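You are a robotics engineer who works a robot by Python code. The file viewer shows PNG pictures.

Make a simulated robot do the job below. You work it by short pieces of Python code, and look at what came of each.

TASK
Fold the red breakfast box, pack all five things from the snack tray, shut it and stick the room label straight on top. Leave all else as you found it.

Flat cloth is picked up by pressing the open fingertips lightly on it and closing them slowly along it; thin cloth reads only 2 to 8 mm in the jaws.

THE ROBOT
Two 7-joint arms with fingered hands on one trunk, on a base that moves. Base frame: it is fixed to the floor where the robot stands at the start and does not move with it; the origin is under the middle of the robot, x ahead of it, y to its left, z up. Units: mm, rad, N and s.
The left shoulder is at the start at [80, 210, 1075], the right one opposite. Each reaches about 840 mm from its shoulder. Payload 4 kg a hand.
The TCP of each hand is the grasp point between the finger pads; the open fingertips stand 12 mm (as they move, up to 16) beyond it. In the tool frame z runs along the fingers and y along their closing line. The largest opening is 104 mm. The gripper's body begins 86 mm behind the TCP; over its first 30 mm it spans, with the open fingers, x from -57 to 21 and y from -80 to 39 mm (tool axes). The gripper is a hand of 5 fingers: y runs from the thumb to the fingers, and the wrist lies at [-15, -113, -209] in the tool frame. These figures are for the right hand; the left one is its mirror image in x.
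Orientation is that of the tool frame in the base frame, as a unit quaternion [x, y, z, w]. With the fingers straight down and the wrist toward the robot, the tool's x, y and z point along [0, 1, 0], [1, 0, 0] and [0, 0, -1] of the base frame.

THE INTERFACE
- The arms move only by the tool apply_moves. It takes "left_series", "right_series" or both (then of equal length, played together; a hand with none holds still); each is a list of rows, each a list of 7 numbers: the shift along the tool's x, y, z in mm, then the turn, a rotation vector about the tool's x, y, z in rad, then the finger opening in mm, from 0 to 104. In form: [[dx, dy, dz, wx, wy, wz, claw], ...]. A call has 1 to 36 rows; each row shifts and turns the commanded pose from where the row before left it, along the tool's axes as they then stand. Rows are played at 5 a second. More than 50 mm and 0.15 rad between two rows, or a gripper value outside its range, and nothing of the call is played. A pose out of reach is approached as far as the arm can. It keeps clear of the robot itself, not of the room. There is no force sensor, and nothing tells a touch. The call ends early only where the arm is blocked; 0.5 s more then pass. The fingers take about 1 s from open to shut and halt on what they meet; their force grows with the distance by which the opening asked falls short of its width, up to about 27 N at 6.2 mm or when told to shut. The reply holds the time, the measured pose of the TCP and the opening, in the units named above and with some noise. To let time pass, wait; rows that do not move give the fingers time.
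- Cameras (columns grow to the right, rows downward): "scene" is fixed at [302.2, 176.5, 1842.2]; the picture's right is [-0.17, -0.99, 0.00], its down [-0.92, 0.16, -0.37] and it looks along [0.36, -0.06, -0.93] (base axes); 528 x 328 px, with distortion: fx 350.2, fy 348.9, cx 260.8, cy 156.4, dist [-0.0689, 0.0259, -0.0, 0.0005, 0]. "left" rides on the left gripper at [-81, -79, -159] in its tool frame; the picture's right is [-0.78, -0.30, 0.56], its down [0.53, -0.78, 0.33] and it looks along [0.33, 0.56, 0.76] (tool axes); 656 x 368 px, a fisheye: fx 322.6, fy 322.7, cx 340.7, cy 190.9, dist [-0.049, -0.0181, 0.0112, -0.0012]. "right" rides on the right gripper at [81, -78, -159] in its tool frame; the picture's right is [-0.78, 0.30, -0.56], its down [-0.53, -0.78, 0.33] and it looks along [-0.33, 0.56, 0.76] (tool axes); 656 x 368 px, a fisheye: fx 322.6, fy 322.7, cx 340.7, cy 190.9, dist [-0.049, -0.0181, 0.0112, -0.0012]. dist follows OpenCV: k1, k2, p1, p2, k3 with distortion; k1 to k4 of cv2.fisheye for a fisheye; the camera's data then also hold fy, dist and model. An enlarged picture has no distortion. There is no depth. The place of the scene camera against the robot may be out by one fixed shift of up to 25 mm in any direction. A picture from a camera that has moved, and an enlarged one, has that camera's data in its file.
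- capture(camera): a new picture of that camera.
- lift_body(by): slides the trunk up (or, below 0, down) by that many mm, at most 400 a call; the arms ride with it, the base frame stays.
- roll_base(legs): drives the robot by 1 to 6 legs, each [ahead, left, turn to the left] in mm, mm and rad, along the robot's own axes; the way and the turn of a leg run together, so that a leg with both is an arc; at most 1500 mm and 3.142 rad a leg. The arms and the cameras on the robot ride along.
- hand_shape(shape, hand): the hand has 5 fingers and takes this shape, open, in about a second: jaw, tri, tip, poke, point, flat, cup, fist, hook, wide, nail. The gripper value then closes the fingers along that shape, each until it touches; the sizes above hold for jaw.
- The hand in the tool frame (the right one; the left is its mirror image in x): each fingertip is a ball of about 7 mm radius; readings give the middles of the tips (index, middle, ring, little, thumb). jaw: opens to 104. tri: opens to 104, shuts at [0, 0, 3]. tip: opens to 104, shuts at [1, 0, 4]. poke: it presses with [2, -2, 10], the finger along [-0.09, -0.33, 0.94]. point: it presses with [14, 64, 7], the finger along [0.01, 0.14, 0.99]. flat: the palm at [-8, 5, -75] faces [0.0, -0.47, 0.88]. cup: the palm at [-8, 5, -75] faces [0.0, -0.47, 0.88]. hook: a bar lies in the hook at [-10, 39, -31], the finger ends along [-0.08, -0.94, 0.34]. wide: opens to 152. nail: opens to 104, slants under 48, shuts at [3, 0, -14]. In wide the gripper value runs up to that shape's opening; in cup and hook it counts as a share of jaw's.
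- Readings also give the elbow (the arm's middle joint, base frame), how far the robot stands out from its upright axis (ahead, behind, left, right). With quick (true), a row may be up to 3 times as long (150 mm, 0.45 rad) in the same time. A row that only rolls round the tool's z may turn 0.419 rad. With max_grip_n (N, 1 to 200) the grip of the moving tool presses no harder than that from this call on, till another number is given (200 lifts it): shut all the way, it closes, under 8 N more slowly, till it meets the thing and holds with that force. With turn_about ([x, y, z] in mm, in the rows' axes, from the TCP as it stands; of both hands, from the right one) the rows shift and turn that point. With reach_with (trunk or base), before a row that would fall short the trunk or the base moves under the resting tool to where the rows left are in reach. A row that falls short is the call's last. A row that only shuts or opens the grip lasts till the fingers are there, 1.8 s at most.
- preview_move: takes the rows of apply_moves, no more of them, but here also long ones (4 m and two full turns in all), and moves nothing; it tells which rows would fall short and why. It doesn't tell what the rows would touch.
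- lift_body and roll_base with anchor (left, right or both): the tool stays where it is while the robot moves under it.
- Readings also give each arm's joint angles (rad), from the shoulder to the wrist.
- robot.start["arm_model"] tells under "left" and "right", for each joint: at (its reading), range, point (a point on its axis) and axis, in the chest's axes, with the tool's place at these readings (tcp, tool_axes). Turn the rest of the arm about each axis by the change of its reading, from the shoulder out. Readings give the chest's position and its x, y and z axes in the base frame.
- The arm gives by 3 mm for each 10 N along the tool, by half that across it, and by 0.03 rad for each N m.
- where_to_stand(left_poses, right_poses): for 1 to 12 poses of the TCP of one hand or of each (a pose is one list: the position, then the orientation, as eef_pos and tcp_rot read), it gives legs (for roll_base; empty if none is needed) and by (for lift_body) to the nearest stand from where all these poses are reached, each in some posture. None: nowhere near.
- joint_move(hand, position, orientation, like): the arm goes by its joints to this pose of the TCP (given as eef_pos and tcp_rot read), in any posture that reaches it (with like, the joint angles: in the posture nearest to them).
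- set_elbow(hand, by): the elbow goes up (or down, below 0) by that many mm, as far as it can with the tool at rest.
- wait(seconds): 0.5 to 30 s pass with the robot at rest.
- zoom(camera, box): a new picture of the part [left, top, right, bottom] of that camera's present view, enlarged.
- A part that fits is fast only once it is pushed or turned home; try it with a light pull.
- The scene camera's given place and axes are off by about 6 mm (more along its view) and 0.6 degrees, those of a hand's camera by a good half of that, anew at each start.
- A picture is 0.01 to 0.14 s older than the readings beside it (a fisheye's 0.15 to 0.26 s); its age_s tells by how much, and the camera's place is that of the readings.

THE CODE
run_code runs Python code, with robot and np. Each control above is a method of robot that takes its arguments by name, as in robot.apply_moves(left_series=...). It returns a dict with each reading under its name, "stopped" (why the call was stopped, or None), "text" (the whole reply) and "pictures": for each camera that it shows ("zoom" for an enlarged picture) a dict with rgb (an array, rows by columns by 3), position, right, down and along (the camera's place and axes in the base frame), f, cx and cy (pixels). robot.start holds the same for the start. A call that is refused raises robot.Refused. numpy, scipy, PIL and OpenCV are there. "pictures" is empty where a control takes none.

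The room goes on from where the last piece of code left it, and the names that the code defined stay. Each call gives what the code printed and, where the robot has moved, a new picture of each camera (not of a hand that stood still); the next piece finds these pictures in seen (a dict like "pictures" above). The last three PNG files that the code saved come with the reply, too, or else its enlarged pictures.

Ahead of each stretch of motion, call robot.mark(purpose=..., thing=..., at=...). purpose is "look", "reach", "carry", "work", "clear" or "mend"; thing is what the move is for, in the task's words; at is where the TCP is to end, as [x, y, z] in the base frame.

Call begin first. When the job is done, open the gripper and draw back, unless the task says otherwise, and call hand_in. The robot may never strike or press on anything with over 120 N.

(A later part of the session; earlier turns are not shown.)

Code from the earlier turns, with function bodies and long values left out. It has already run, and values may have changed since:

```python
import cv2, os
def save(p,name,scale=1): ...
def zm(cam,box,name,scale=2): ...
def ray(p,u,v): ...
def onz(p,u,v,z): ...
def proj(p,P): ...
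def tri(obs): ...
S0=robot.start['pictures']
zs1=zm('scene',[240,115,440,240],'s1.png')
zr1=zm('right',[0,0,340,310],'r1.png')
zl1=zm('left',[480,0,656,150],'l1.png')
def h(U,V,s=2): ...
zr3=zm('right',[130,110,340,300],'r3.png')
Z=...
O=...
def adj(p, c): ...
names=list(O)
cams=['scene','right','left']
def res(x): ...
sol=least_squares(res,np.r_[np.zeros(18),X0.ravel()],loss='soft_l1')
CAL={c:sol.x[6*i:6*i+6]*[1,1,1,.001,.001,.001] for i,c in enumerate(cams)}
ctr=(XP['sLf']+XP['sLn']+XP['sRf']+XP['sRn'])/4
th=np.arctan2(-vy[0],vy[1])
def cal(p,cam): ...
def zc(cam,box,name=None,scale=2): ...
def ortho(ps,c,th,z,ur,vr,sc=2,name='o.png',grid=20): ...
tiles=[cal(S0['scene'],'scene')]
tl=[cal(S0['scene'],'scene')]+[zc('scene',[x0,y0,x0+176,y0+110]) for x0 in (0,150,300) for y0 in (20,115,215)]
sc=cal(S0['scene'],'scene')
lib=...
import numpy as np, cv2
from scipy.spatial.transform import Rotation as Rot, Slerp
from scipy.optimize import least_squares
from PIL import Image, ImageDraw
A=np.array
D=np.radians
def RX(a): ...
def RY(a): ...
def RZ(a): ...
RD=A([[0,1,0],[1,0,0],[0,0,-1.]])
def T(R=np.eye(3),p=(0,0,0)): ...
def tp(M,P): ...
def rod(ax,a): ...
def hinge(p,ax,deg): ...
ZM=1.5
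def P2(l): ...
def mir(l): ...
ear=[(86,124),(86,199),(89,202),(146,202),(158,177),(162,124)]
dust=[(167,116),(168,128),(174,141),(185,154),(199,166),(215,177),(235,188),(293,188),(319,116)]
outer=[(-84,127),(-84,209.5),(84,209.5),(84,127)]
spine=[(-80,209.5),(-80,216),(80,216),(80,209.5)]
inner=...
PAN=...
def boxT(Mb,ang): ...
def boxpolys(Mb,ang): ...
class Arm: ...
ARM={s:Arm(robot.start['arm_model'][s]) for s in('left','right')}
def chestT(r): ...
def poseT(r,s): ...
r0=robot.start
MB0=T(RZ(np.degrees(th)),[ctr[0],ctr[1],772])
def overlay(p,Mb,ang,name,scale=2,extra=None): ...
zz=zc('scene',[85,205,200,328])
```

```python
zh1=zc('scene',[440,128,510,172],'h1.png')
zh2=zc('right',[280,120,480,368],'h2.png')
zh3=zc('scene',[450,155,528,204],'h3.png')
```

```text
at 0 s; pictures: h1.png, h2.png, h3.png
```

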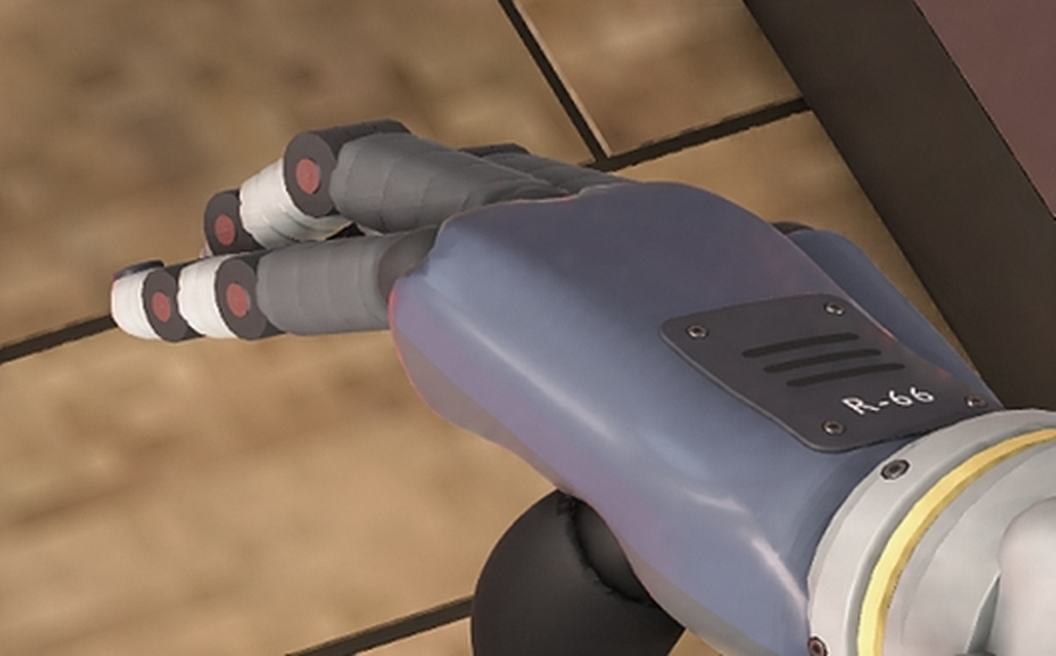

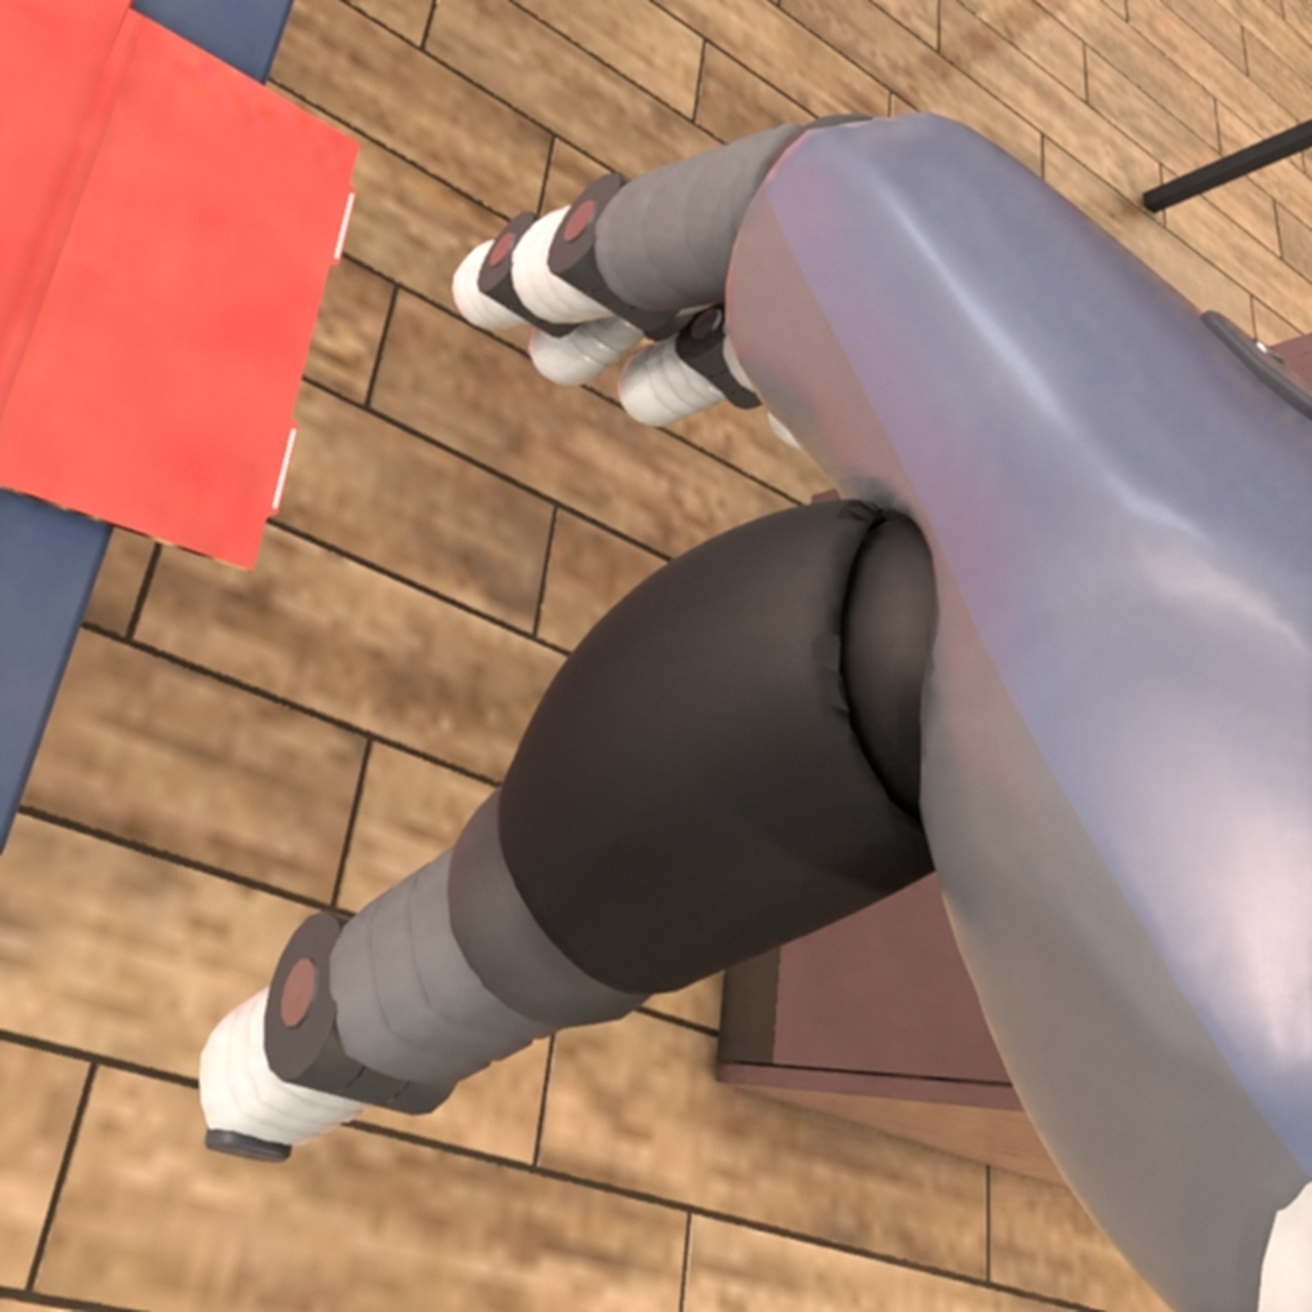

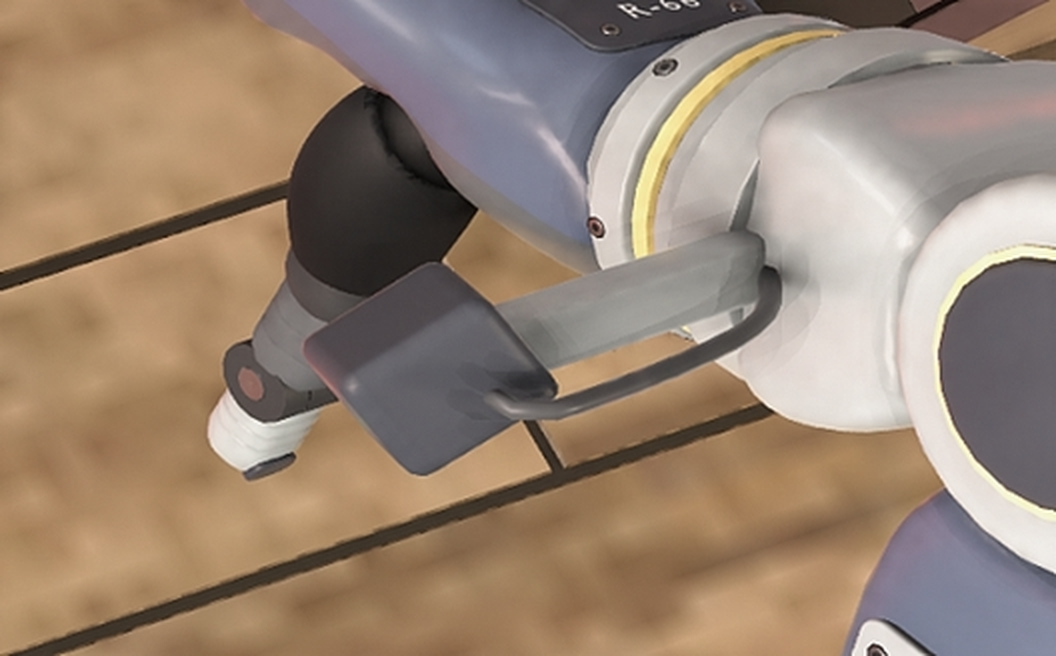

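```python
Mr=poseT(r0,'right');Mi=np.linalg.inv(Mr)
for n,a,b,pa in [('iDIP',(162,307),(502,249),zh1),('iPIP',(237,298),(578,219),zh1),('tIP',(250,382),(297,992),zh3),('scr',(595,227),None,zh3)]:
    if b:
        X,r=tri([(pa,*h(*a)),(zh2,*h(*b))]);print(n,tp(Mi,X).round(1),r)
def onplane_tool(p,uv,x):
    o,d=ray(p,*h(*uv));o=tp(Mi,o);d=Mi[:3,:3]@d;return (o+d*(x-o[0])/d[0]).round(1)
for n,uv,x,p in [('iDIP',(162,307),14,zh1),('iPIP',(237,298),15,zh1),('iMCP',(410,280),8,zh1),('mPIP',(308,176),-1,zh1),('mDIP',(225,229),-2,zh1),('tIP',(250,382),9,zh3),('tMCP',(335,275),0,zh3),('tCMC',(430,140),0,zh3),('itip',(130,300),5.3,zh1),('ttip',(245,440),0,zh3)]:
    print(n,onplane_tool(p,uv,x))
for n,uv,x in [('iDIP',(502,249),14),('iPIP',(578,219),15),('tIP',(297,992),9),('tMCP',(560,900),0),('tCMC',(880,660),0),('itip',(490,288),5.3),('mtip',(570,345),-11.3),('rtip',(655,390),-28.2),('ttip',(258,1080),-.5)]:
    print('cam',n,onplane_tool(zh2,uv,x))
```

```text
iDIP [11.  52.4 -7.1] [0.3, 0.3]
iPIP [ 12.9  44.1 -30.9] [0.1, 0.1]
tIP [  4.  -53.4  -9.9] [0.2, 0.2]
iDIP [ 14.  51. -11.]
iPIP [ 15.   43.1 -33.7]
iMCP [  8.   30.  -69.1]
mPIP [ -1.   61.1 -42.7]
mDIP [ -2.   63.3 -13.7]
tIP [  9.  -54.9 -17.2]
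tMCP [  0.  -41.7 -41.2]
tCMC [  0.  -28.  -81.6]
itip [ 5.3 60.1 10.2]
ttip [  0.  -62.3   4.7]
cam iDIP [ 14.   46.4 -14.3]
cam iPIP [ 15.   40.1 -35.1]
cam tIP [  9.  -54.9 -19.5]
cam tMCP [  0.  -42.6 -46.8]
cam tCMC [  0.  -23.7 -81.5]
cam itip [ 5.3 53.9  3.6]
cam mtip [-11.3  53.6   3.1]
cam rtip [-28.2  55.    1.4]
cam ttip [ -0.5 -61.3   0.9]
at 0 s; pictures: none, as the robot has not moved
```

```python
lib2=r'''
from scipy.interpolate import PchipInterpolator, CubicSpline
def unit(v): v=A(v,float);return v/np.linalg.norm(v)
def Rzy(z,y):
    z=unit(z);y=unit(A(y,float)-z*np.dot(y,z));return np.c_[np.cross(y,z),y,z]
def ORI(yaw=0,pitch=0,roll=0,lean=0): return RZ(yaw)@RY(-pitch)@RX(lean)@RD@RZ(roll)
def at(R,pt,P): return T(R,A(P,float)-R@A(pt,float))   # pose that puts tool point pt at P
FO={'i':[(6,27,-72),(5.5,43,-33),(5.5,51,-12),(5.5,58.5,3)],'m':[(-11,32,-76),(-11,62,-41),(-11,63,-14),(-11,59,4)],'r':[(-28,29,-73),(-28,52,-39),(-28,58,-17),(-28,59,0)],'l':[(-43,22,-72),(-43,40,-47),(-43,50,-31),(-43,57,-19)],'t':[(0,-26,-82),(0,-42,-45),(0,-54,-17),(0,-59,2)]}
FC={'i':[(6,27,-72),(6,26,-30),(6,16,-10),(6,7,4)],'m':[(-11,32,-76),(-11,34,-32),(-11,19,-10),(-11,7,4)],'r':[(-28,29,-73),(-28,29,-32),(-27,17,-13),(-27,8,0)],'l':[(-43,22,-72),(-43,21,-41),(-42,15,-24),(-42,10,-12)],'t':[(0,-26,-82),(0,-26,-42),(0,-16,-14),(0,-8,3)]}
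FF={'i':[(6,27,-72),(8,63,-51),(9,82,-39),(10,96,-30)],'m':[(-11,32,-76),(-11,69,-52),(-11,91,-35),(-11,105,-23)],'r':[(-28,29,-73),(-29,64,-52),(-30,83,-39),(-31,97,-29)],'l':[(-43,22,-72),(-47,48,-56),(-50,64,-46),(-53,76,-38)],'t':[(5,-26,-82),(25,-3,-55),(35,16,-35),(42,30,-20)]}
SHAPES={'flat':FF}
def hand_spheres(side,shape,gap):
    if shape in SHAPES: F={k:A(v,float) for k,v in SHAPES[shape].items()}
    else:
        t=gap/104;F={k:A(FC[k])*(1-t)+A(FO[k])*t for k in FO}
    S=[];N=[]
    for k,J in F.items():
        rs=(19,12.5,10,7.3) if k=='t' else (11,10,8.5,7.2)
        for i in range(3):
            for a in np.linspace(0,1,4 if i==0 else 3,endpoint=False): S.append([*(J[i]*(1-a)+J[i+1]*a),rs[i]*(1-a)+rs[i+1]*a]);N.append(k+str(i))
        S.append([*J[3],rs[3]]);N.append(k+'tip')
    for a in np.linspace(0,1,5):
        for x in (-42,-25,-8,8):
            S.append([x*(1-.25*a)-4*a,18*(1-a)-32*a,-80*(1-a)-108*a,15+4*a]);N.append('palm')
    for c in ([-15,-48,-123,37],[-15,-70,-152,42],[-15,-92,-181,45],[-15,-113,-209,58]): S.append(c);N.append('wrist')
    for c in ([85,-85,-168,26],[55,-80,-162,11],[35,-78,-160,11]): S.append(c);N.append('cam')
    S=A(S,float)
    if side=='left': S[:,0]*=-1
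    return S,N
def dist_poly(P,poly,M):
    L=tp(np.linalg.inv(M),P);q=A(poly,float);a=q;b=np.roll(q,-1,0);xy=L[:,None,:2]
    e=b-a;t=np.clip(((xy-a)*e).sum(-1)/(e*e).sum(-1),0,1);d=np.linalg.norm(xy-(a+t[...,None]*e),axis=-1).min(1)
    c=((a[:,1]>xy[...,1])!=(b[:,1]>xy[...,1]))&(xy[...,0]<e[:,0]*(xy[...,1]-a[:,1])/(e[:,1]+1e-12)+a[:,0])
    d[c.sum(1)%2==1]=0
    return np.hypot(d,L[:,2]-ZM)-1.5
def dist_box(P,M,lo,hi):
    L=tp(np.linalg.inv(M),P);q=np.maximum(A(lo)-L,L-A(hi));return np.linalg.norm(np.maximum(q,0),axis=1)+np.minimum(q.max(1),0)
def clear(side,M,shape,gap,Mb,ang,other=None,lim=12):
    S,N=hand_spheres(side,shape,gap);P=tp(M,S[:,:3]);out=[]
    if Mb is not None:
        Ts=boxT(Mb,ang)
        for k in PAN:
            d=dist_poly(P,PAN[k][3],Ts[k])-S[:,3];i=d.argmin()
            if d[i]<lim: out.append((k,N[i],round(float(d[i]),1)))
    for k,(Mo,lo,hi) in OBST.items():
        d=dist_box(P,Mo,lo,hi)-S[:,3];i=d.argmin()
        if d[i]<lim: out.append((k,N[i],round(float(d[i]),1)))
    if other is not None:
        os_,Mo,sh,g=other;S2,N2=hand_spheres(os_,sh,g);P2_=tp(Mo,S2[:,:3])
        d=np.linalg.norm(P[:,None]-P2_[None],axis=-1)-S[:,3][:,None]-S2[:,3][None];i,j=np.unravel_index(d.argmin(),d.shape)
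        if d[i,j]<lim+15: out.append(('other:'+N2[j],N[i],round(float(d[i,j]),1)))
    return out
def path(keys,step=35,rstep=0.13,gstep=25,n=None,ease=True,pt=(0,0,0)):
    """keys: [(M,gap[,step])...]; a smooth path of tool point pt through them; returns rows' poses without the first"""
    Ms=[k[0] for k in keys];G=A([k[1] for k in keys],float);P=A([tp(M,pt) for M in Ms]);Rs=Rot.from_matrix([M[:3,:3] for M in Ms])
    dur=[]
    for i in range(1,len(keys)):
        st=keys[i][2] if len(keys[i])>2 else step
        dur.append(max(np.linalg.norm(P[i]-P[i-1])/st,np.linalg.norm(Ms[i][:3,3]-Ms[i-1][:3,3])/42,(Rs[i-1].inv()*Rs[i]).magnitude()/rstep,abs(G[i]-G[i-1])/gstep,1e-3))
    t=np.r_[0,np.cumsum(dur)];fp=PchipInterpolator(t,P);fr=Slerp(t,Rs)
    m=n or int(np.ceil(t[-1]+(1.0 if ease else 0)))
    while True:
        x=np.arange(1,m+1)/m
        if ease and m>3:
            w=np.ones(m);w[0]=w[-1]=.5;x=np.cumsum(w)/w.sum()
        s=np.minimum(x*t[-1],t[-1]);out=[(at(fr(a).as_matrix(),pt,fp(a)),float(np.interp(a,t,G))) for a in s]
        pr=[Ms[0]]+[o[0] for o in out]
        if all(np.linalg.norm(a[:3,3]-b[:3,3])<49 and Rot.from_matrix(a[:3,:3].T@b[:3,:3]).magnitude()<.148 for a,b in zip(pr,pr[1:])): return out
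        if n: raise ValueError('too few rows')
        m+=1
def torows(M,ps):
    rows=[]
    for N,g in ps:
        rows.append([*(M[:3,:3].T@(N[:3,3]-M[:3,3])),*Rot.from_matrix(M[:3,:3].T@N[:3,:3]).as_rotvec(),g]);M=N
    return [[float(x) for x in r] for r in rows]
def ikpath(side,ps,chest,q0):
    q=A(q0,float);Ci=np.linalg.inv(chest);out=[]
    for M in ps:
        q,e,r=ARM[side].ik(Ci@M,q,it=40);out.append((q,e,r))
    return out
'''
open('lib2.py','w').write(lib2);exec(lib2)
MT=T(RZ(7.83),[492.5,-428.4,772])
cardM=T(RZ(9.0),[803.7,69.2,772])
OBST={'table':(MT,(0,0,-30),(630,1260,0)),'leg':(MT,(15,15,-772),(75,75,-30)),
      'card':(cardM@T(RY(29.5)),(-3,0,0),(3,432,306)),'cardfoot':(cardM,(0,0,0),(150,432,4))}
MB1=MB0@T(p=(-110,-130,0))
print(tp(np.linalg.inv(MB1),MT[:3,3]))
def lidpose(a,roll,r=165,v=-143,off=8.5,gap=40):
    # index tip behind the lid at angle a; roll = direction of tool y, from straight down (0) to forward (90)
    P=A([82+r*np.cos(D(a))+off*np.sin(D(a)),v,ZM+r*np.sin(D(a))-off*np.cos(D(a))])
    return at(Rzy((0,1,0),(np.sin(D(roll)),0,-np.cos(D(roll)))),(6,7+52*gap/104,4),P)
FT=(-11,105,-23)
Rk={'lid0':lidpose(-3,45),'lid45':lidpose(45,65),'lid90':lidpose(90,90),'lid120':lidpose(120,100),
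'F0':at(ORI(25,28),FT,(-145,-50,-12)),'F120':at(ORI(25,10),FT,(-58,-50,57)),
'ear':at(ORI(90,60,-90),(6,30,4),(95,-180,55)),'ear2':at(ORI(90,60,-90),(6,30,4),(30,-100,55)),
'S0':at(ORI(60,28),FT,(0,-265,-12)),'S90':at(ORI(70,0),FT,(0,-137,140)),'S180':T(ORI(90,0),(0,-122,40)),'hold':T(ORI(0,0),(15,-40,14))}
Lk={'hold0':T(ORI(0,10),(120,180,14)),'hold':T(ORI(0,20),(10,50,14)),'hold2':T(ORI(0,-10),(20,50,14)),
'ear':at(ORI(-90,60,90),(-6,30,4),(95,180,55)),'ear2':at(ORI(-90,60,90),(-6,30,4),(30,100,55)),
'S0':at(ORI(-20,28),(11,105,-23),(-72,200,-12)),'S90':at(ORI(-70,0),(11,105,-23),(0,137,140)),'S180':T(ORI(-90,0),(0,122,40))}
for ur,vr,hz in [(-480,-30,1075),(-450,-30,1150),(-520,-30,1075)]:
    ch=MB1@T(p=(ur,vr,hz-772));print('stand',ur,vr,hz,ch[:3,3].round())
    for s,K in(('right',Rk),('left',Lk)):
        for k,M in K.items():
            q,e,r=ARM[s].ik(np.linalg.inv(ch)@MB1@M,ARM[s].at,it=120)
            el=tp(np.linalg.inv(MB1)@ch,ARM[s].fk(q,True)[1][3])
            print('  ',s,k,q.round(2),round(e,1),round(r,2),'elbow',el.round())
```

```text
[ -54.59356379 -121.76205778    0.        ]
stand -480 -30 1075 [  58. -407. 1075.]
   right lid0 [ 0.2   1.09  0.19  0.15  1.04 -1.2   0.47] 0.0 0.0 elbow [-150. -287.  148.]
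   right lid45 [ 0.27  0.77 -0.06  1.    1.27 -1.27  0.66] 0.0 0.0 elbow [-215. -293.   74.]
   right lid90 [ 0.32  0.4  -0.01  1.54  1.45 -1.26  0.39] 0.0 0.0 elbow [-309. -271.   19.]
   right lid120 [ 0.42  0.11 -0.03  1.73  1.61 -1.31  0.12] 0.0 0.0 elbow [-389. -246.    3.]
   right F0 [-0.14 -0.98 -0.3   2.11  0.19 -0.03 -0.47] 0.0 0.0 elbow [-658. -283.  151.]
   right F120 [ 0.57 -0.46 -0.94  2.41 -0.18 -1.3  -0.3 ] 0.0 0.0 elbow [-533. -176.   40.]
   right ear [-0.05  1.5  -1.14  0.03  1.91 -2.01 -3.  ] 125.3 0.38 elbow [-103. -242.  275.]
   right ear2 [ 0.18  1.28 -0.97  0.27  1.93 -2.01 -3.  ] 19.7 0.26 elbow [-126. -307.  206.]
   right S0 [ 1.43  0.47 -0.97  1.29  1.52 -1.57 -1.57] 0.0 0.0 elbow [-401. -367.   31.]
   right S90 [ 1.16  1.38 -1.33  1.77  1.81 -1.33 -0.64] 0.0 0.0 elbow [-302. -516.  241.]
   right S180 [ 0.71  1.23 -1.38  1.46  1.72 -1.3  -0.92] 0.0 0.0 elbow [-201. -439.  201.]
   right hold [ 0.33  1.37 -1.69  1.7   0.71 -1.4   1.49] 0.0 0.0 elbow [-130. -353.  246.]
   left hold0 [ 0.29  0.52 -0.34  1.6   0.11 -1.28  0.09] 0.0 0.0 elbow [-277.  224.   34.]
   left hold [ 0.31  0.15 -0.83  1.99 -0.38 -1.23  0.53] 0.0 0.0 elbow [-376.  204.    5.]
   left hold2 [ 0.53  1.39 -1.65  1.68  0.95 -1.34  1.22] 0.0 0.0 elbow [-158.  347.  252.]
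   left ear [ 0.    1.5  -1.22  0.03  1.93 -2.01 -3.  ] 144.5 0.45 elbow [-104.  199.  276.]
   left ear2 [ 0.25  1.32 -1.12  0.16  2.02 -2.01 -3.  ] 39.6 0.42 elbow [-127.  268.  221.]
   left S0 [ 0.68 -0.53  0.21  2.01  1.24 -1.22 -1.49] 0.0 0.0 elbow [-530.   71.   54.]
   left S90 [ 1.27  1.4  -1.33  1.68  1.9  -1.39 -0.83] 0.0 0.0 elbow [-333.  467.  246.]
   left S180 [ 0.85  1.27 -1.42  1.44  1.8  -1.34 -1.06] 0.0 0.0 elbow [-229.  407.  211.]
stand -450 -30 1150 [  87. -402. 1150.]
   right lid0 [ 0.23  1.05  0.23  0.03  1.07 -1.12  0.23] 30.1 0.08 elbow [-127. -293.  213.]
   right lid45 [ 0.26  0.61 -0.    0.99  1.29 -1.25  0.48] 0.0 0.0 elbow [-221. -280.  122.]
   right lid90 [ 0.35  0.23 -0.    1.49  1.52 -1.27  0.15] 0.0 0.0 elbow [-326. -256.   82.]
   right lid120 [ 0.53 -0.03 -0.08  1.62  1.67 -1.38 -0.14] 0.0 0.0 elbow [-398. -227.   79.]
   right F0 [ 0.21 -1.02 -0.23  1.82  2.01 -0.41 -2.47] 0.0 0.0 elbow [-633. -190.  236.]
   right F120 [-0.06 -0.61 -0.4   2.28 -0.16 -0.89 -0.09] 0.0 0.0 elbow [-557. -259.  142.]
   right ear [ 0.01  1.37 -1.06  0.03  1.79 -2.01 -3.  ] 90.3 0.46 elbow [ -81. -260.  309.]
   right ear2 [ 0.22  1.08 -0.82  0.4   1.69 -2.01 -3.  ] 9.8 0.29 elbow [-124. -310.  225.]
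   right S0 [ 1.43  0.34 -0.85  1.13  1.37 -1.61 -1.81] 0.0 0.0 elbow [-374. -330.   91.]
   right S90 [ 1.28  1.17 -1.48  1.87  1.62 -1.27 -0.71] 0.0 0.0 elbow [-313. -509.  259.]
   right S180 [ 0.79  1.   -1.44  1.51  1.52 -1.26 -0.97] 0.0 0.0 elbow [-209. -433.  215.]
   right hold [ 0.09  0.39 -0.86  1.7  -0.16 -1.5   0.78] 0.0 0.0 elbow [-273. -264.   96.]
   left hold0 [ 0.3   0.3  -0.32  1.61  0.07 -1.07  0.04] 0.0 0.0 elbow [-306.  207.   86.]
   left hold [ 0.45 -0.18 -0.85  1.92 -0.54 -0.87  0.47] 0.0 0.0 elbow [-439.  164.   85.]
   left hold2 [ 0.6   0.99 -1.6   1.71  0.57 -1.41  1.12] 0.0 0.0 elbow [-177.  339.  214.]
   left ear [ 0.06  1.37 -1.15  0.03  1.82 -2.01 -3.  ] 109.5 0.53 elbow [-81. 216. 313.]
   left ear2 [ 0.32  1.13 -0.99  0.32  1.8  -2.01 -3.  ] 20.8 0.42 elbow [-124.  280.  241.]
   left S0 [ 0.7  -0.55  0.25  1.76  1.36 -1.2  -1.79] 0.0 0.0 elbow [-501.   64.  133.]
   left S90 [ 1.39  1.19 -1.46  1.78  1.72 -1.34 -0.9 ] 0.0 0.0 elbow [-343.  457.  264.]
   left S180 [ 0.94  1.06 -1.49  1.5   1.62 -1.29 -1.11] 0.0 0.0 elbow [-235.  402.  230.]
stand -520 -30 1075 [  18. -414. 1075.]
   right lid0 [ 0.24  1.3   0.27  0.03  1.   -1.09  0.34] 105.0 0.27 elbow [-165. -301.  206.]
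   right lid45 [ 0.19  0.92  0.08  0.74  1.2  -1.26  0.54] 0.0 0.0 elbow [-219. -282.  106.]
   right lid90 [ 0.25  0.51  0.05  1.37  1.43 -1.25  0.34] 0.0 0.0 elbow [-315. -272.   33.]
   right lid120 [ 0.31  0.23  0.05  1.6   1.59 -1.28  0.1 ] 0.0 0.0 elbow [-394. -254.    7.]
   right F0 [-0.12 -0.82 -0.27  2.09  0.16 -0.17 -0.39] 0.0 0.0 elbow [-673. -274.  113.]
   right F120 [ 0.85 -0.29 -1.19  2.3  -0.1  -1.38 -0.26] 0.0 0.0 elbow [-516. -183.   17.]
   right ear [-0.17  1.57 -1.15  0.03  1.84 -2.01 -3.  ] 186.3 0.42 elbow [-144. -209.  294.]
   right ear2 [-0.06  1.45 -1.01  0.03  1.89 -2.01 -3.  ] 63.0 0.3 elbow [-145. -240.  256.]
   right S0 [ 1.31  0.61 -1.04  1.16  1.65 -1.43 -1.58] 0.0 0.0 elbow [-417. -402.   51.]
   right S90 [ 1.05  1.39 -1.31  1.61  1.81 -1.33 -0.7 ] 0.0 0.0 elbow [-312. -504.  245.]
   right S180 [ 0.61  1.26 -1.34  1.26  1.74 -1.33 -1.01] 0.0 0.0 elbow [-220. -418.  207.]
   right hold [ 0.31  1.27 -1.56  1.56  0.65 -1.38  1.31] 0.0 0.0 elbow [-175. -346.  216.]
   left hold0 [ 0.22  0.63 -0.27  1.43  0.11 -1.21  0.08] 0.0 0.0 elbow [-287.  220.   49.]
   left hold [ 0.19  0.27 -0.69  1.87 -0.31 -1.21  0.53] 0.0 0.0 elbow [-380.  205.   10.]
   left hold2 [ 0.48  1.35 -1.57  1.51  0.94 -1.33  1.09] 0.0 0.0 elbow [-192.  333.  239.]
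   left ear [-0.11  1.55 -1.22  0.03  1.87 -2.01 -3.  ] 199.6 0.48 elbow [-142.  166.  292.]
   left ear2 [ 0.02  1.45 -1.12  0.03  1.95 -2.01 -3.  ] 75.8 0.37 elbow [-146.  203.  258.]
   left S0 [ 0.71 -0.42  0.08  1.96  1.14 -1.17 -1.4 ] 0.0 0.0 elbow [-547.   87.   37.]
   left S90 [ 1.15  1.41 -1.32  1.52  1.89 -1.39 -0.87] 0.0 0.0 elbow [-339.  458.  252.]
   left S180 [ 0.74  1.29 -1.38  1.25  1.82 -1.37 -1.14] 0.0 0.0 elbow [-243.  387.  217.]
at 0 s; pictures: none, as the robot has not moved
```

```python
tgt=tp(MB1,(-465,-40,0));x,y,hd=r0['robot x, y, heading'];dth=th-hd
d=RZ(-np.degrees(hd+dth/2))@(tgt-[x,y,772]);print(tgt,d)
hold0=MB0@T(ORI(0,2),(10,50,14))
robot.mark(purpose='reach',thing='red breakfast box',at=[float(v) for v in hold0[:3,3]])
r=robot.roll_base(legs=[[float(d[0]),float(d[1]),float(dth)]]);print(r['text'])
c=robot.capture(camera='scene');print(c.keys(),c['pictures']['scene']['position'])
```

```text
[  74.25451422 -414.64534258  772.        ] [  41.66672157 -420.80152372    0.        ]
time_s: 2.7
left_eef_pos: [441.7, 63.2, 995.8]
left_tcp_rot: [0.646, 0.763, -0.001, -0.001]
left_finger_gap: 103.6
left_shape: jaw
left_fingertips: [[-5.5, 58.3, 3.0], [11.8, 58.6, 4.6], [27.5, 59.2, 0.1], [42.4, 57.0, -19.0], [-1.2, -58.6, 1.6]]
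left_joint angles: [1.094, 1.152, -0.454, 1.772, 0.983, -2.014, 0.045]
left_elbow: [196.0, 66.8, 939.5]
right_eef_pos: [650.0, -733.4, 969.1]
right_tcp_rot: [0.646, 0.763, -0.001, 0.0]
right_finger_gap: 103.4
right_shape: jaw
right_fingertips: [[5.3, 57.7, 2.6], [-11.3, 59.2, 4.2], [-28.2, 58.9, 0.6], [-43.0, 56.9, -18.9], [-0.5, -59.0, 1.9]]
right_joint angles: [0.962, 1.136, -0.504, 1.564, 0.831, -1.84, -0.033]
right_elbow: [367.6, -803.5, 932.7]
trunk travel left (down, up): [-450.0, 390.0]
robot x, y, heading: [76.4, -410.5, 0.163]
stands out: [588.0, 270.0, 519.0, 496.0]
chest position: [79.4, -411.6, 1074.6]
chest axes: [[0.9864, 0.1641, -0.0022], [-0.1641, 0.9864, -0.0013], [0.002, 0.0016, 1.0]]
dict_keys(['stopped', 'text', 'taken', 'pictures']) [ 302.2  176.5 1842.2]
at 3 s; pictures: scene, right, left
```

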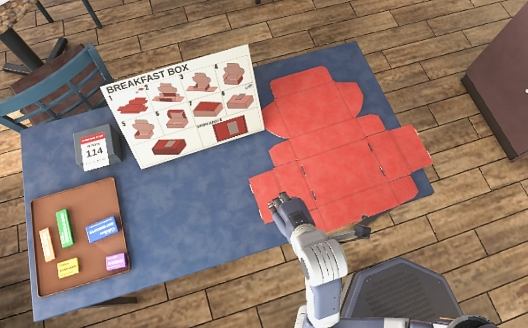

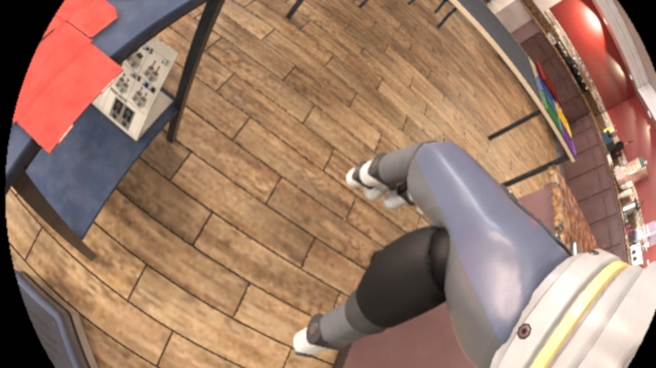

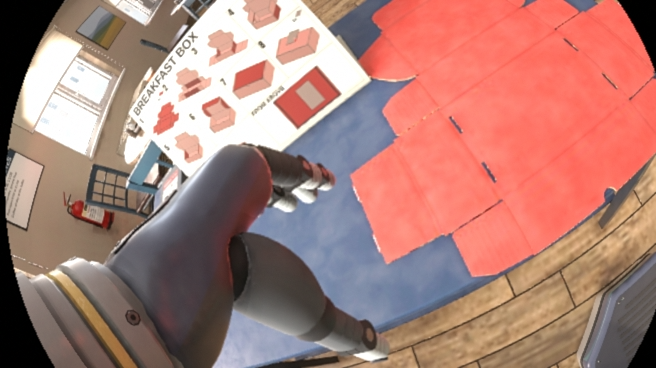

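```python
zr5=zc('right',[10,40,130,200],'r5.png')
zl3=zc('left',[400,10,640,260],'l3.png')
overlay(zl3,MB0,{},'l3o.png')
zs4=zc('scene',[10,215,150,315],'s4.png')
os.remove('l3.png')
```

```text
at 3 s; pictures: r5.png, l3o.png, s4.png
```

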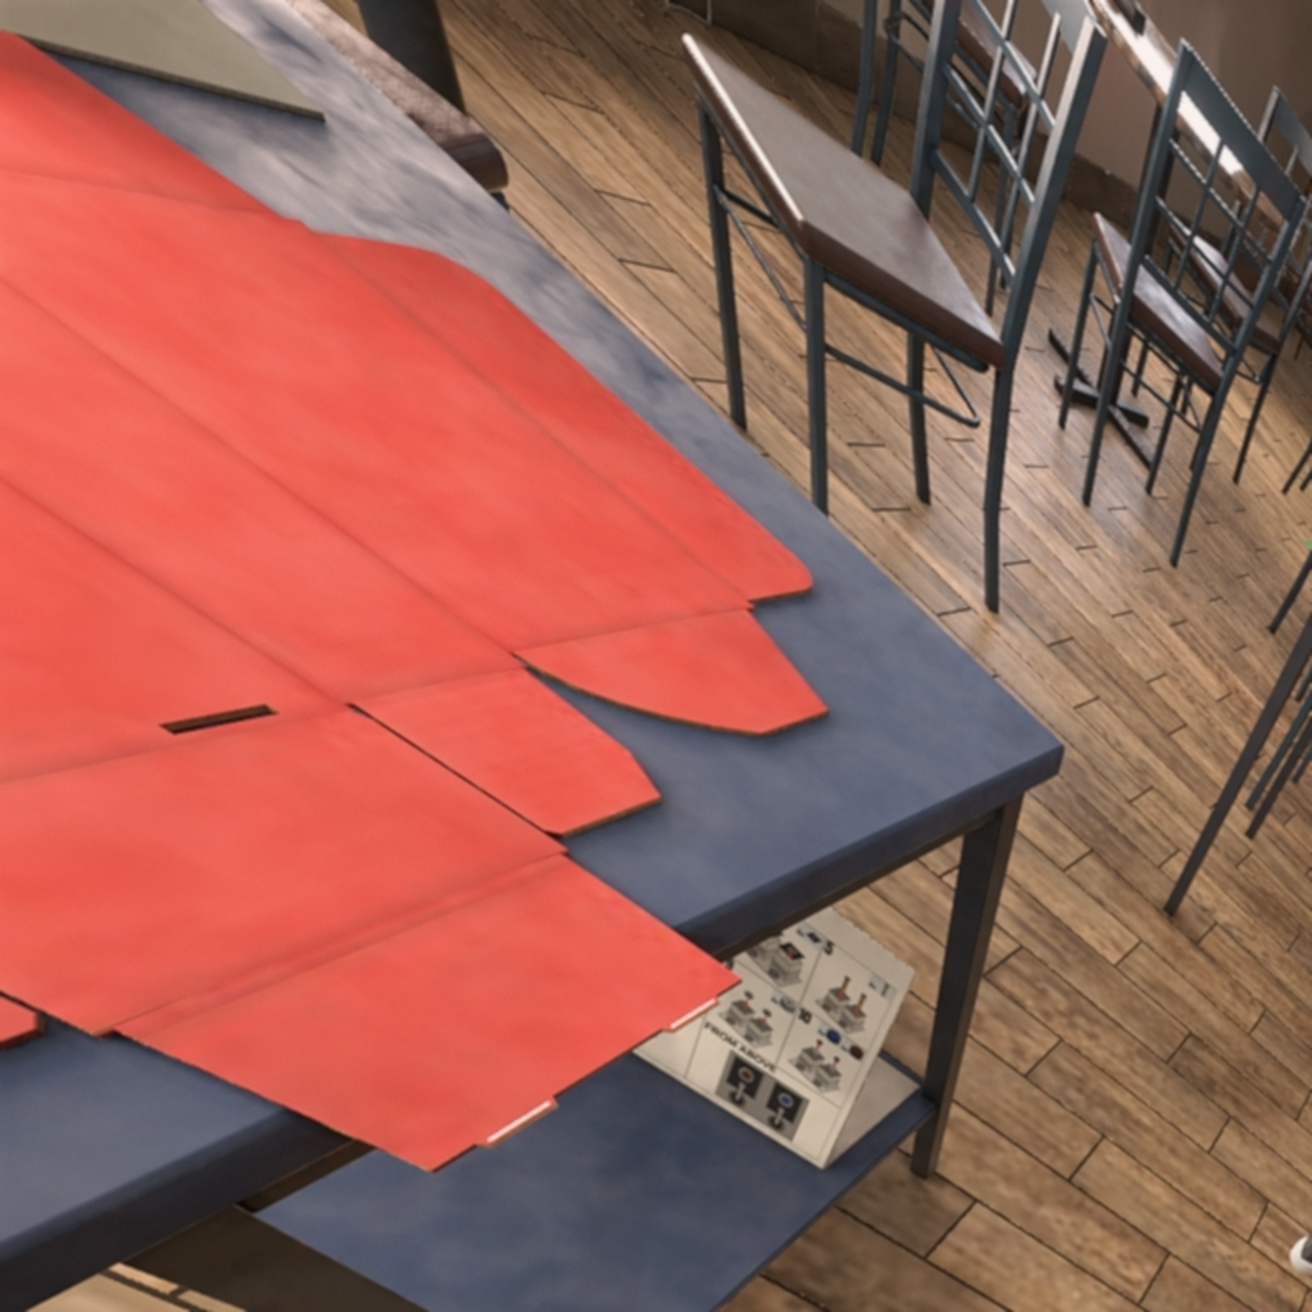

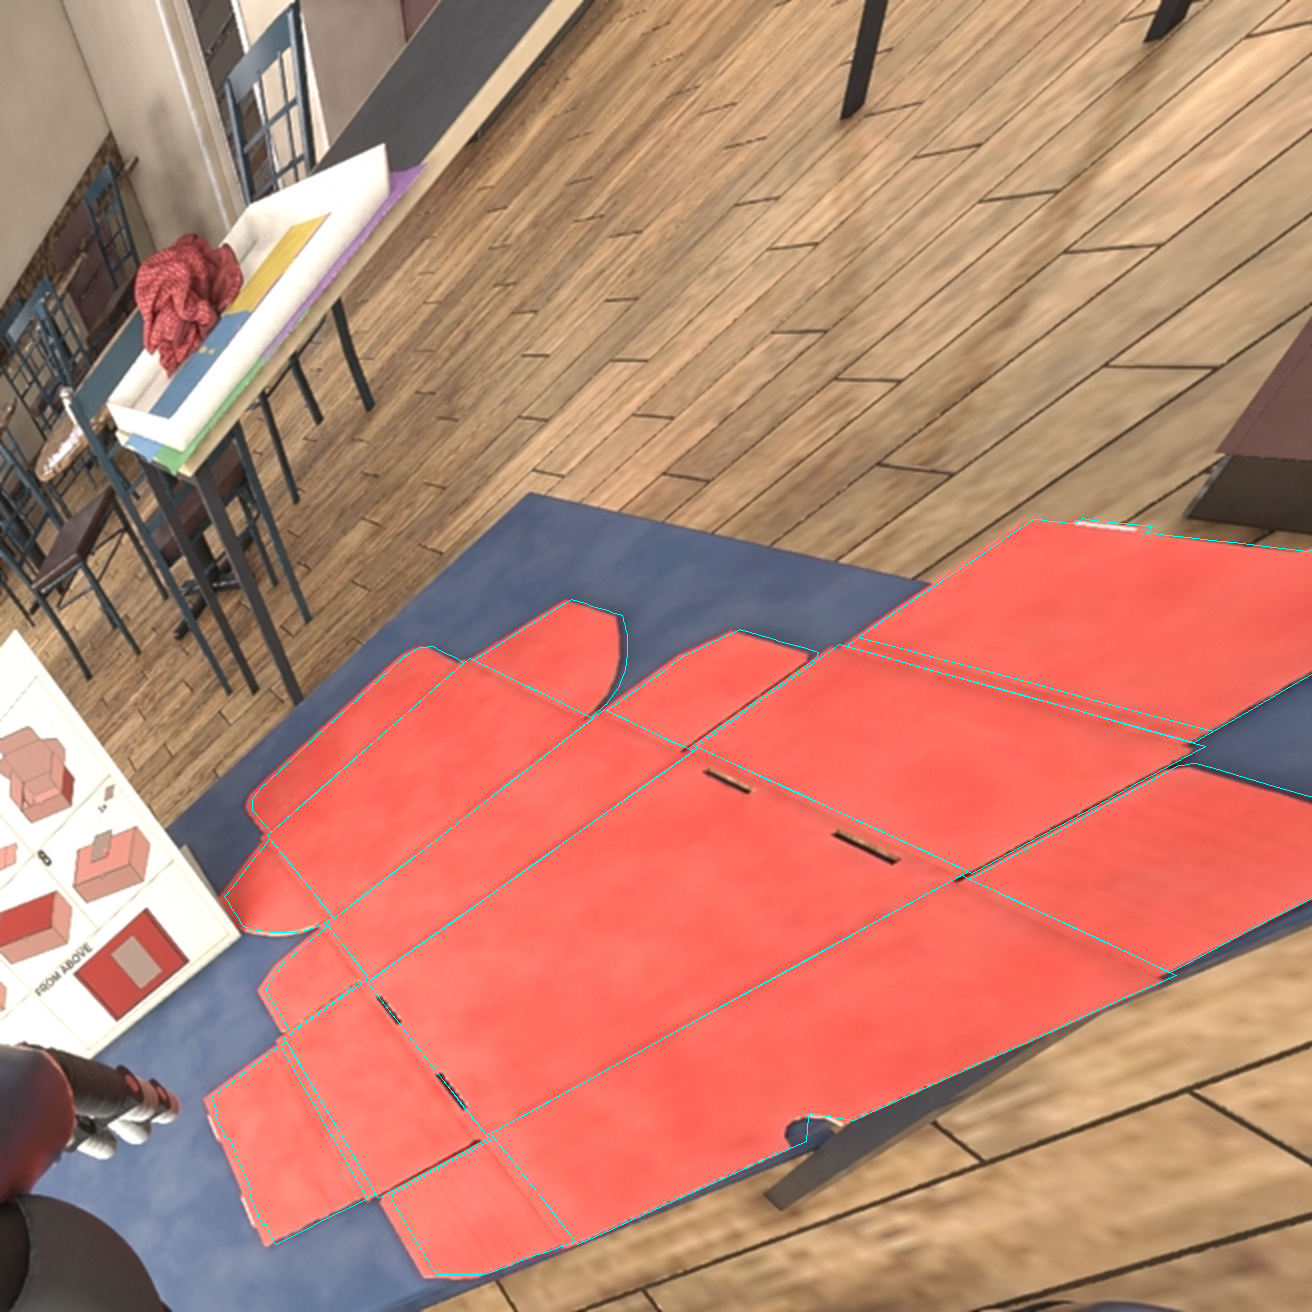

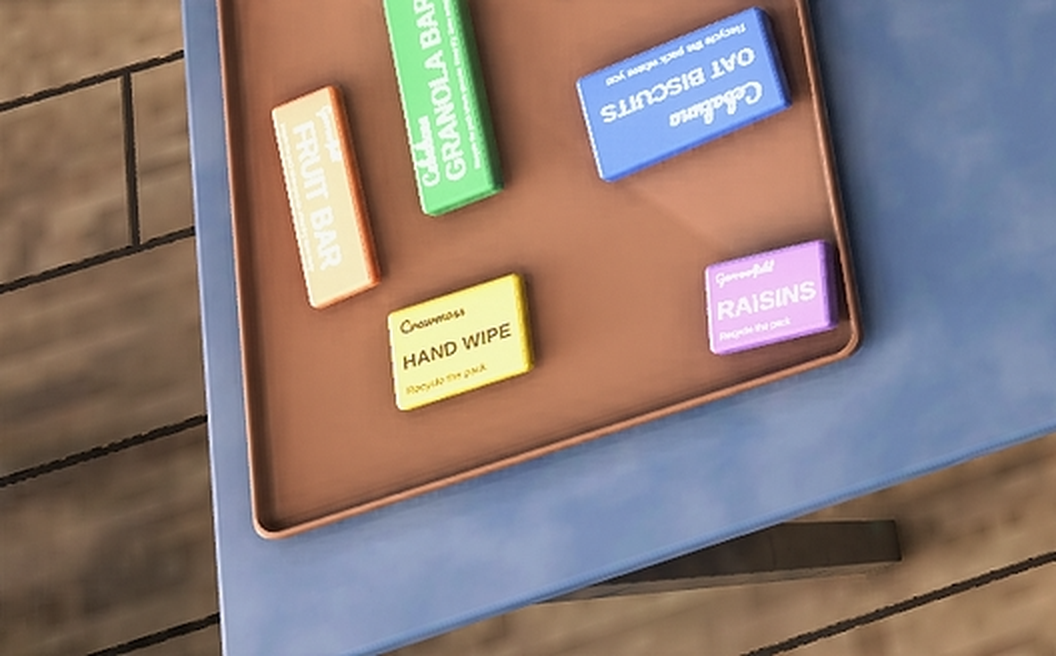

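```python
def uncal(p,cam):
    c=CAL[cam];M2=A([p['right'],p['down'],p['along']]).T;M=M2@Rot.from_rotvec(c[3:]).as_matrix().T
    q=dict(p);q['position']=A(p['position'])-M@c[:3];q['right'],q['down'],q['along']=M.T;return q
Z['r5']=(uncal(zr5,'right'),'right');Z['l3']=(uncal(zl3,'left'),'left')
for n,uv in dict(sRf=(217,719),eRb1=(661,797),eRb2=(628,749),dR1=(828,711),dR2=(763,732),lidFR=(753,604),lidFL=(300,221),oRf=(568,851),oRn=(97,1033),iRf=(738,984),iRn=(431,1168),FR=(350,705),tblFR=(1062,745)).items(): O[n]['r5']=uv
for n,uv in dict(sLf=(389,1010),sLn=(452,1092),sRf=(728,782),sRn=(866,847),NR=(957,879),FR=(683,749),NL=(479,1142),cardBR=(240,937),tblFR=(529,493),eRb1=(737,631),dR1=(570,600),dR2=(620,616),iLf=(204,1098),iLn=(270,1245),iRf=(1030,521)).items(): O[n]['l3']=uv
sol=least_squares(res,sol.x,loss='soft_l1')
print(sol.x[:18].reshape(3,6).round(1),np.sqrt(np.mean(sol.fun**2)))
CAL={c:sol.x[6*i:6*i+6]*[1,1,1,.001,.001,.001] for i,c in enumerate(cams)}
XP=dict(zip(names,sol.x[18:].reshape(-1,3)))
ctr=(XP['sLf']+XP['sLn']+XP['sRf']+XP['sRn'])/4
vy=(XP['sLf']+XP['sLn']-XP['sRf']-XP['sRn']);th=np.arctan2(-vy[0],vy[1]);print(ctr,np.degrees(th))
Rb=Rot.from_euler('z',th).as_matrix()
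for n in ('iRf','iRn','oRf','dR1','tblFR','tblNR','cardBR','iLf'): print(n,XP[n].round(1),(Rb.T@(XP[n]-ctr)).round(1))
```

```text
[[-1.6 15.8 11.3  7.6 12.3  5. ]
 [-2.4 -0.5 -4.2 -1.3 -4.  -3.6]
 [ 5.7 -2.8 -0.2 -1.9  1.6  2.3]] 0.8031561108531305
[ 610.00860581 -153.40718747  781.26892017] 9.335858076473345
iRf [ 730.2 -429.5  782. ] [  73.8 -291.9    0.8]
iRn [ 583.2 -452.9  782.3] [ -75.1 -291.2    1.1]
oRf [ 724.8 -344.5  781.4] [ 8.230e+01 -2.071e+02  2.000e-01]
dR1 [ 925.2 -290.7  781.6] [ 288.7 -186.6    0.4]
tblFR [1107.  -342.4  778.1] [ 459.8 -267.1   -3.2]
tblNR [ 489.7 -424.8  775.8] [-162.8 -248.3   -5.5]
cardBR [797.1  65.5 781.7] [220.1 185.6   0.4]
iLf [638.3 146.4 779.1] [ 76.5 291.2  -2.2]
at 3 s; pictures: none, as the robot has not moved
```

```python
def movecam(p,M):
    q=dict(p);q['position']=tp(M,p['position'])
    for k in('right','down','along'): q[k]=M[:3,:3]@A(p[k])
    return q
def res2(x,sb=8):
    b=x[-3:];x=x[:-3]
    Mb=T(p=(76+b[0],-410+b[1],0))@T(RZ(np.degrees(b[2]*.001)))@T(p=(-76,410,0))
    C={c:x[6*i:6*i+6]*[1,1,1,.001,.001,.001] for i,c in enumerate(cams)};X=x[18:].reshape(-1,3);r=[]
    PZ={z:adj(movecam(Z[z][0],Mb) if z in('r5','l3') else Z[z][0],C[Z[z][1]]) for z in Z}
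    for n,P in zip(names,X):
        for z,uv in O[n].items():
            r+=list((proj(PZ[z],P)[0]-h(*uv))/0.7)
    r+=list(x[:3]/14)+list(x[3:6]/7)+list(x[6:9]/2.5)+list(x[9:12]/4)+list(x[12:15]/2.5)+list(x[15:18]/4)+list(b/sb)
    zz=[X[names.index(n),2] for n in('sLf','sLn','sRf','sRn','FL','NL','NR','FR')]
    r+=list((np.array(zz)-np.mean(zz))/0.3)
    return np.array(r)
sol2=least_squares(res2,np.r_[sol.x,0,0,0],loss='soft_l1')
print(sol2.x[:18].reshape(3,6).round(1),sol2.x[-3:],np.sqrt(np.mean(sol2.fun**2)),sol2.cost,sol.cost)
XP=dict(zip(names,sol2.x[18:-3].reshape(-1,3)))
ctr=(XP['sLf']+XP['sLn']+XP['sRf']+XP['sRn'])/4
vy=(XP['sLf']+XP['sLn']-XP['sRf']-XP['sRn']);th=np.arctan2(-vy[0],vy[1]);print(ctr,np.degrees(th))
Rb=Rot.from_euler('z',th).as_matrix()
for n in ('iRf','iRn','oRf','dR1','tblFR','tblNR','cardBR','iLf'): print(n,XP[n].round(1),(Rb.T@(XP[n]-ctr)).round(1))
J=sol2.jac;cov=np.linalg.inv(J.T@J);i=18+3*names.index('sLf')+2;print('sd z',np.sqrt(cov[i,i]))
```

```text
[[-6.6 12.2  2.1  6.6 13.1  3.6]
 [ 1.  -0.1 -1.8 -0.1 -4.4 -4.9]
 [ 0.8 -0.   1.7 -1.7  0.6  2.3]] [ 2.416011   -7.66172678  3.72414745] 0.7492137988289711 53.545718038435865 60.014419376043136
[ 614.52718611 -154.076875    776.01146801] 9.421801444871393
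iRf [ 737.4 -434.2  776.4] [  75.3 -296.4    0.4]
iRn [ 588.3 -458.4  776.3] [ -75.7 -296.     0.3]
oRf [ 731.5 -347.8  776.1] [  83.7 -210.2    0. ]
dR1 [ 934.  -292.8  776.8] [ 292.5 -189.1    0.8]
tblFR [1117.7 -344.3  773.8] [ 465.2 -270.    -2.3]
tblNR [ 492.9 -429.7  770.4] [-165.2 -252.    -5.6]
cardBR [803.9  68.2 776.7] [223.2 188.3   0.7]
iLf [642.9 150.2 773.9] [ 77.8 295.5  -2.1]
sd z 3.319658859906381
at 3 s; pictures: none, as the robot has not moved
```

```python
CAL={c:sol2.x[6*i:6*i+6]*[1,1,1,.001,.001,.001] for i,c in enumerate(cams)}
b=sol2.x[-3:];WOFF=np.linalg.inv(T(p=(76+b[0],-410+b[1],0))@T(RZ(np.degrees(b[2]*.001)))@T(p=(-76,410,0)))
def cal(p,cam):
    q=adj(p,CAL[cam]);return movecam(q,WOFF) if cam=='scene' else q
MB0=WOFF@T(RZ(np.degrees(th)),[ctr[0],ctr[1],ctr[2]-3])
ST={'r':r}
CMD={s:poseT(r,s) for s in ARM};GAP={'left':104.,'right':104.};SH={'left':'jaw','right':'jaw'}
def report(r,Mb=None,sides=('left','right')):
    for s in sides:
        M=poseT(r,s);e=M[:3,3]-CMD[s][:3,3];er=Rot.from_matrix(M[:3,:3]@CMD[s][:3,:3].T).as_rotvec()
        if Mb is not None: e=Mb[:3,:3].T@e;er=Mb[:3,:3].T@er
        P=M[:3,3] if Mb is None else tp(np.linalg.inv(Mb),M[:3,3])
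        print(s,'tcp',P.round(1),'err',e.round(1),er.round(3),'gap',r[s+'_finger_gap'],'q',np.round(r[s+'_joint angles'],2))
        tips=tp(M if Mb is None else np.linalg.inv(Mb)@M,r[s+'_fingertips'])
        print('    tips tool',r[s+'_fingertips'],'\n    tips',tips.round(1).tolist())
    print('t',r['time_s'],'stopped',r['stopped'],'chest',r['chest position'])
def pad(L,R):
    n=max(len(L or []),len(R or []))
    f=lambda X: X+[X[-1]]*(n-len(X)) if X else None
    return f(L),f(R)
def preview(L=None,R=None):
    L,R=pad(L,R);kw={}
    if L: kw['left_series']=torows(CMD['left'],L)[:36]
    if R: kw['right_series']=torows(CMD['right'],R)[:36]
    print(len(L or R),'rows:',robot.preview_move(**kw)['text'])
def run(L=None,R=None,Mb=None,quiet=False,**opt):
    L,R=pad(L,R);n=len(L or R);k=int(np.ceil(n/36));m=int(np.ceil(n/k))
    for i in range(0,n,m):
        kw=dict(opt)
        for s,X in(('left',L),('right',R)):
            if X: kw[s+'_series']=torows(CMD[s],X[i:i+m])
        r=robot.apply_moves(**kw);ST['r']=r
        for s,X in(('left',L),('right',R)):
            if X: CMD[s],GAP[s]=X[i:i+m][-1]
        if r['stopped']: print('STOPPED',r['text']);break
    if not quiet: report(r,Mb,[s for s,X in(('left',L),('right',R)) if X])
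    return r
def now(s): return (CMD[s],GAP[s])
def mark(purpose,thing,M): robot.mark(purpose=purpose,thing=thing,at=[round(float(v),1) for v in M[:3,3]])
BOX='red breakfast box'
L=path([now('left'),(MB0@T(ORI(0,3),(-15,75,110)),70),(MB0@T(ORI(0,1),(10,50,38)),60,25)])
preview(L=L)
```

```text
11 rows: every row is in reach
left fingertips at the last pose, as now bent (base frame): [[674.0, -96.0, 811.0], [672.0, -79.0, 810.0], [671.0, -62.0, 814.0], [665.0, -48.0, 833.0], [558.0, -109.0, 810.0]]
at 3 s; pictures: scene
```

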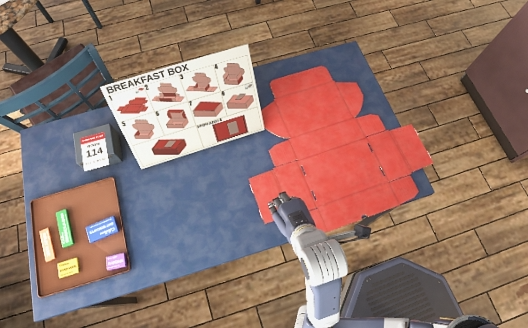

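```python
mark('reach',BOX,MB0@T(ORI(0,1),(10,50,12)))
r=run(L=L,Mb=MB0)
zl4=zc('left',[330,30,640,330]);overlay(zl4,MB0,{},'a.png')
zs5=zc('scene',[270,140,380,230]);overlay(zs5,MB0,{},'b.png',extra=tp(poseT(r,'left'),r['left_fingertips']))
```

```text
left tcp [ 9.9 50.3 37.8] err [-0.1  0.3 -0.2] [ 0.001 -0.003  0.003] gap 59.9 q [ 0.78  0.96 -1.12  1.61  0.58 -1.38  0.51]
    tips tool [[-6.5, 37.2, 4.2], [11.2, 37.1, 3.9], [27.2, 38.7, 0.5], [41.9, 39.9, -11.7], [0.0, -38.9, 3.1]] 
    tips [[47.2, 43.9, 34.3], [47.0, 61.6, 34.6], [48.5, 77.6, 38.1], [49.4, 92.3, 50.3], [-28.9, 50.1, 33.9]]
t 6.0 stopped None chest [80.6, -412.5, 1073.8]
at 6 s; pictures: scene, left, a.png, b.png
```

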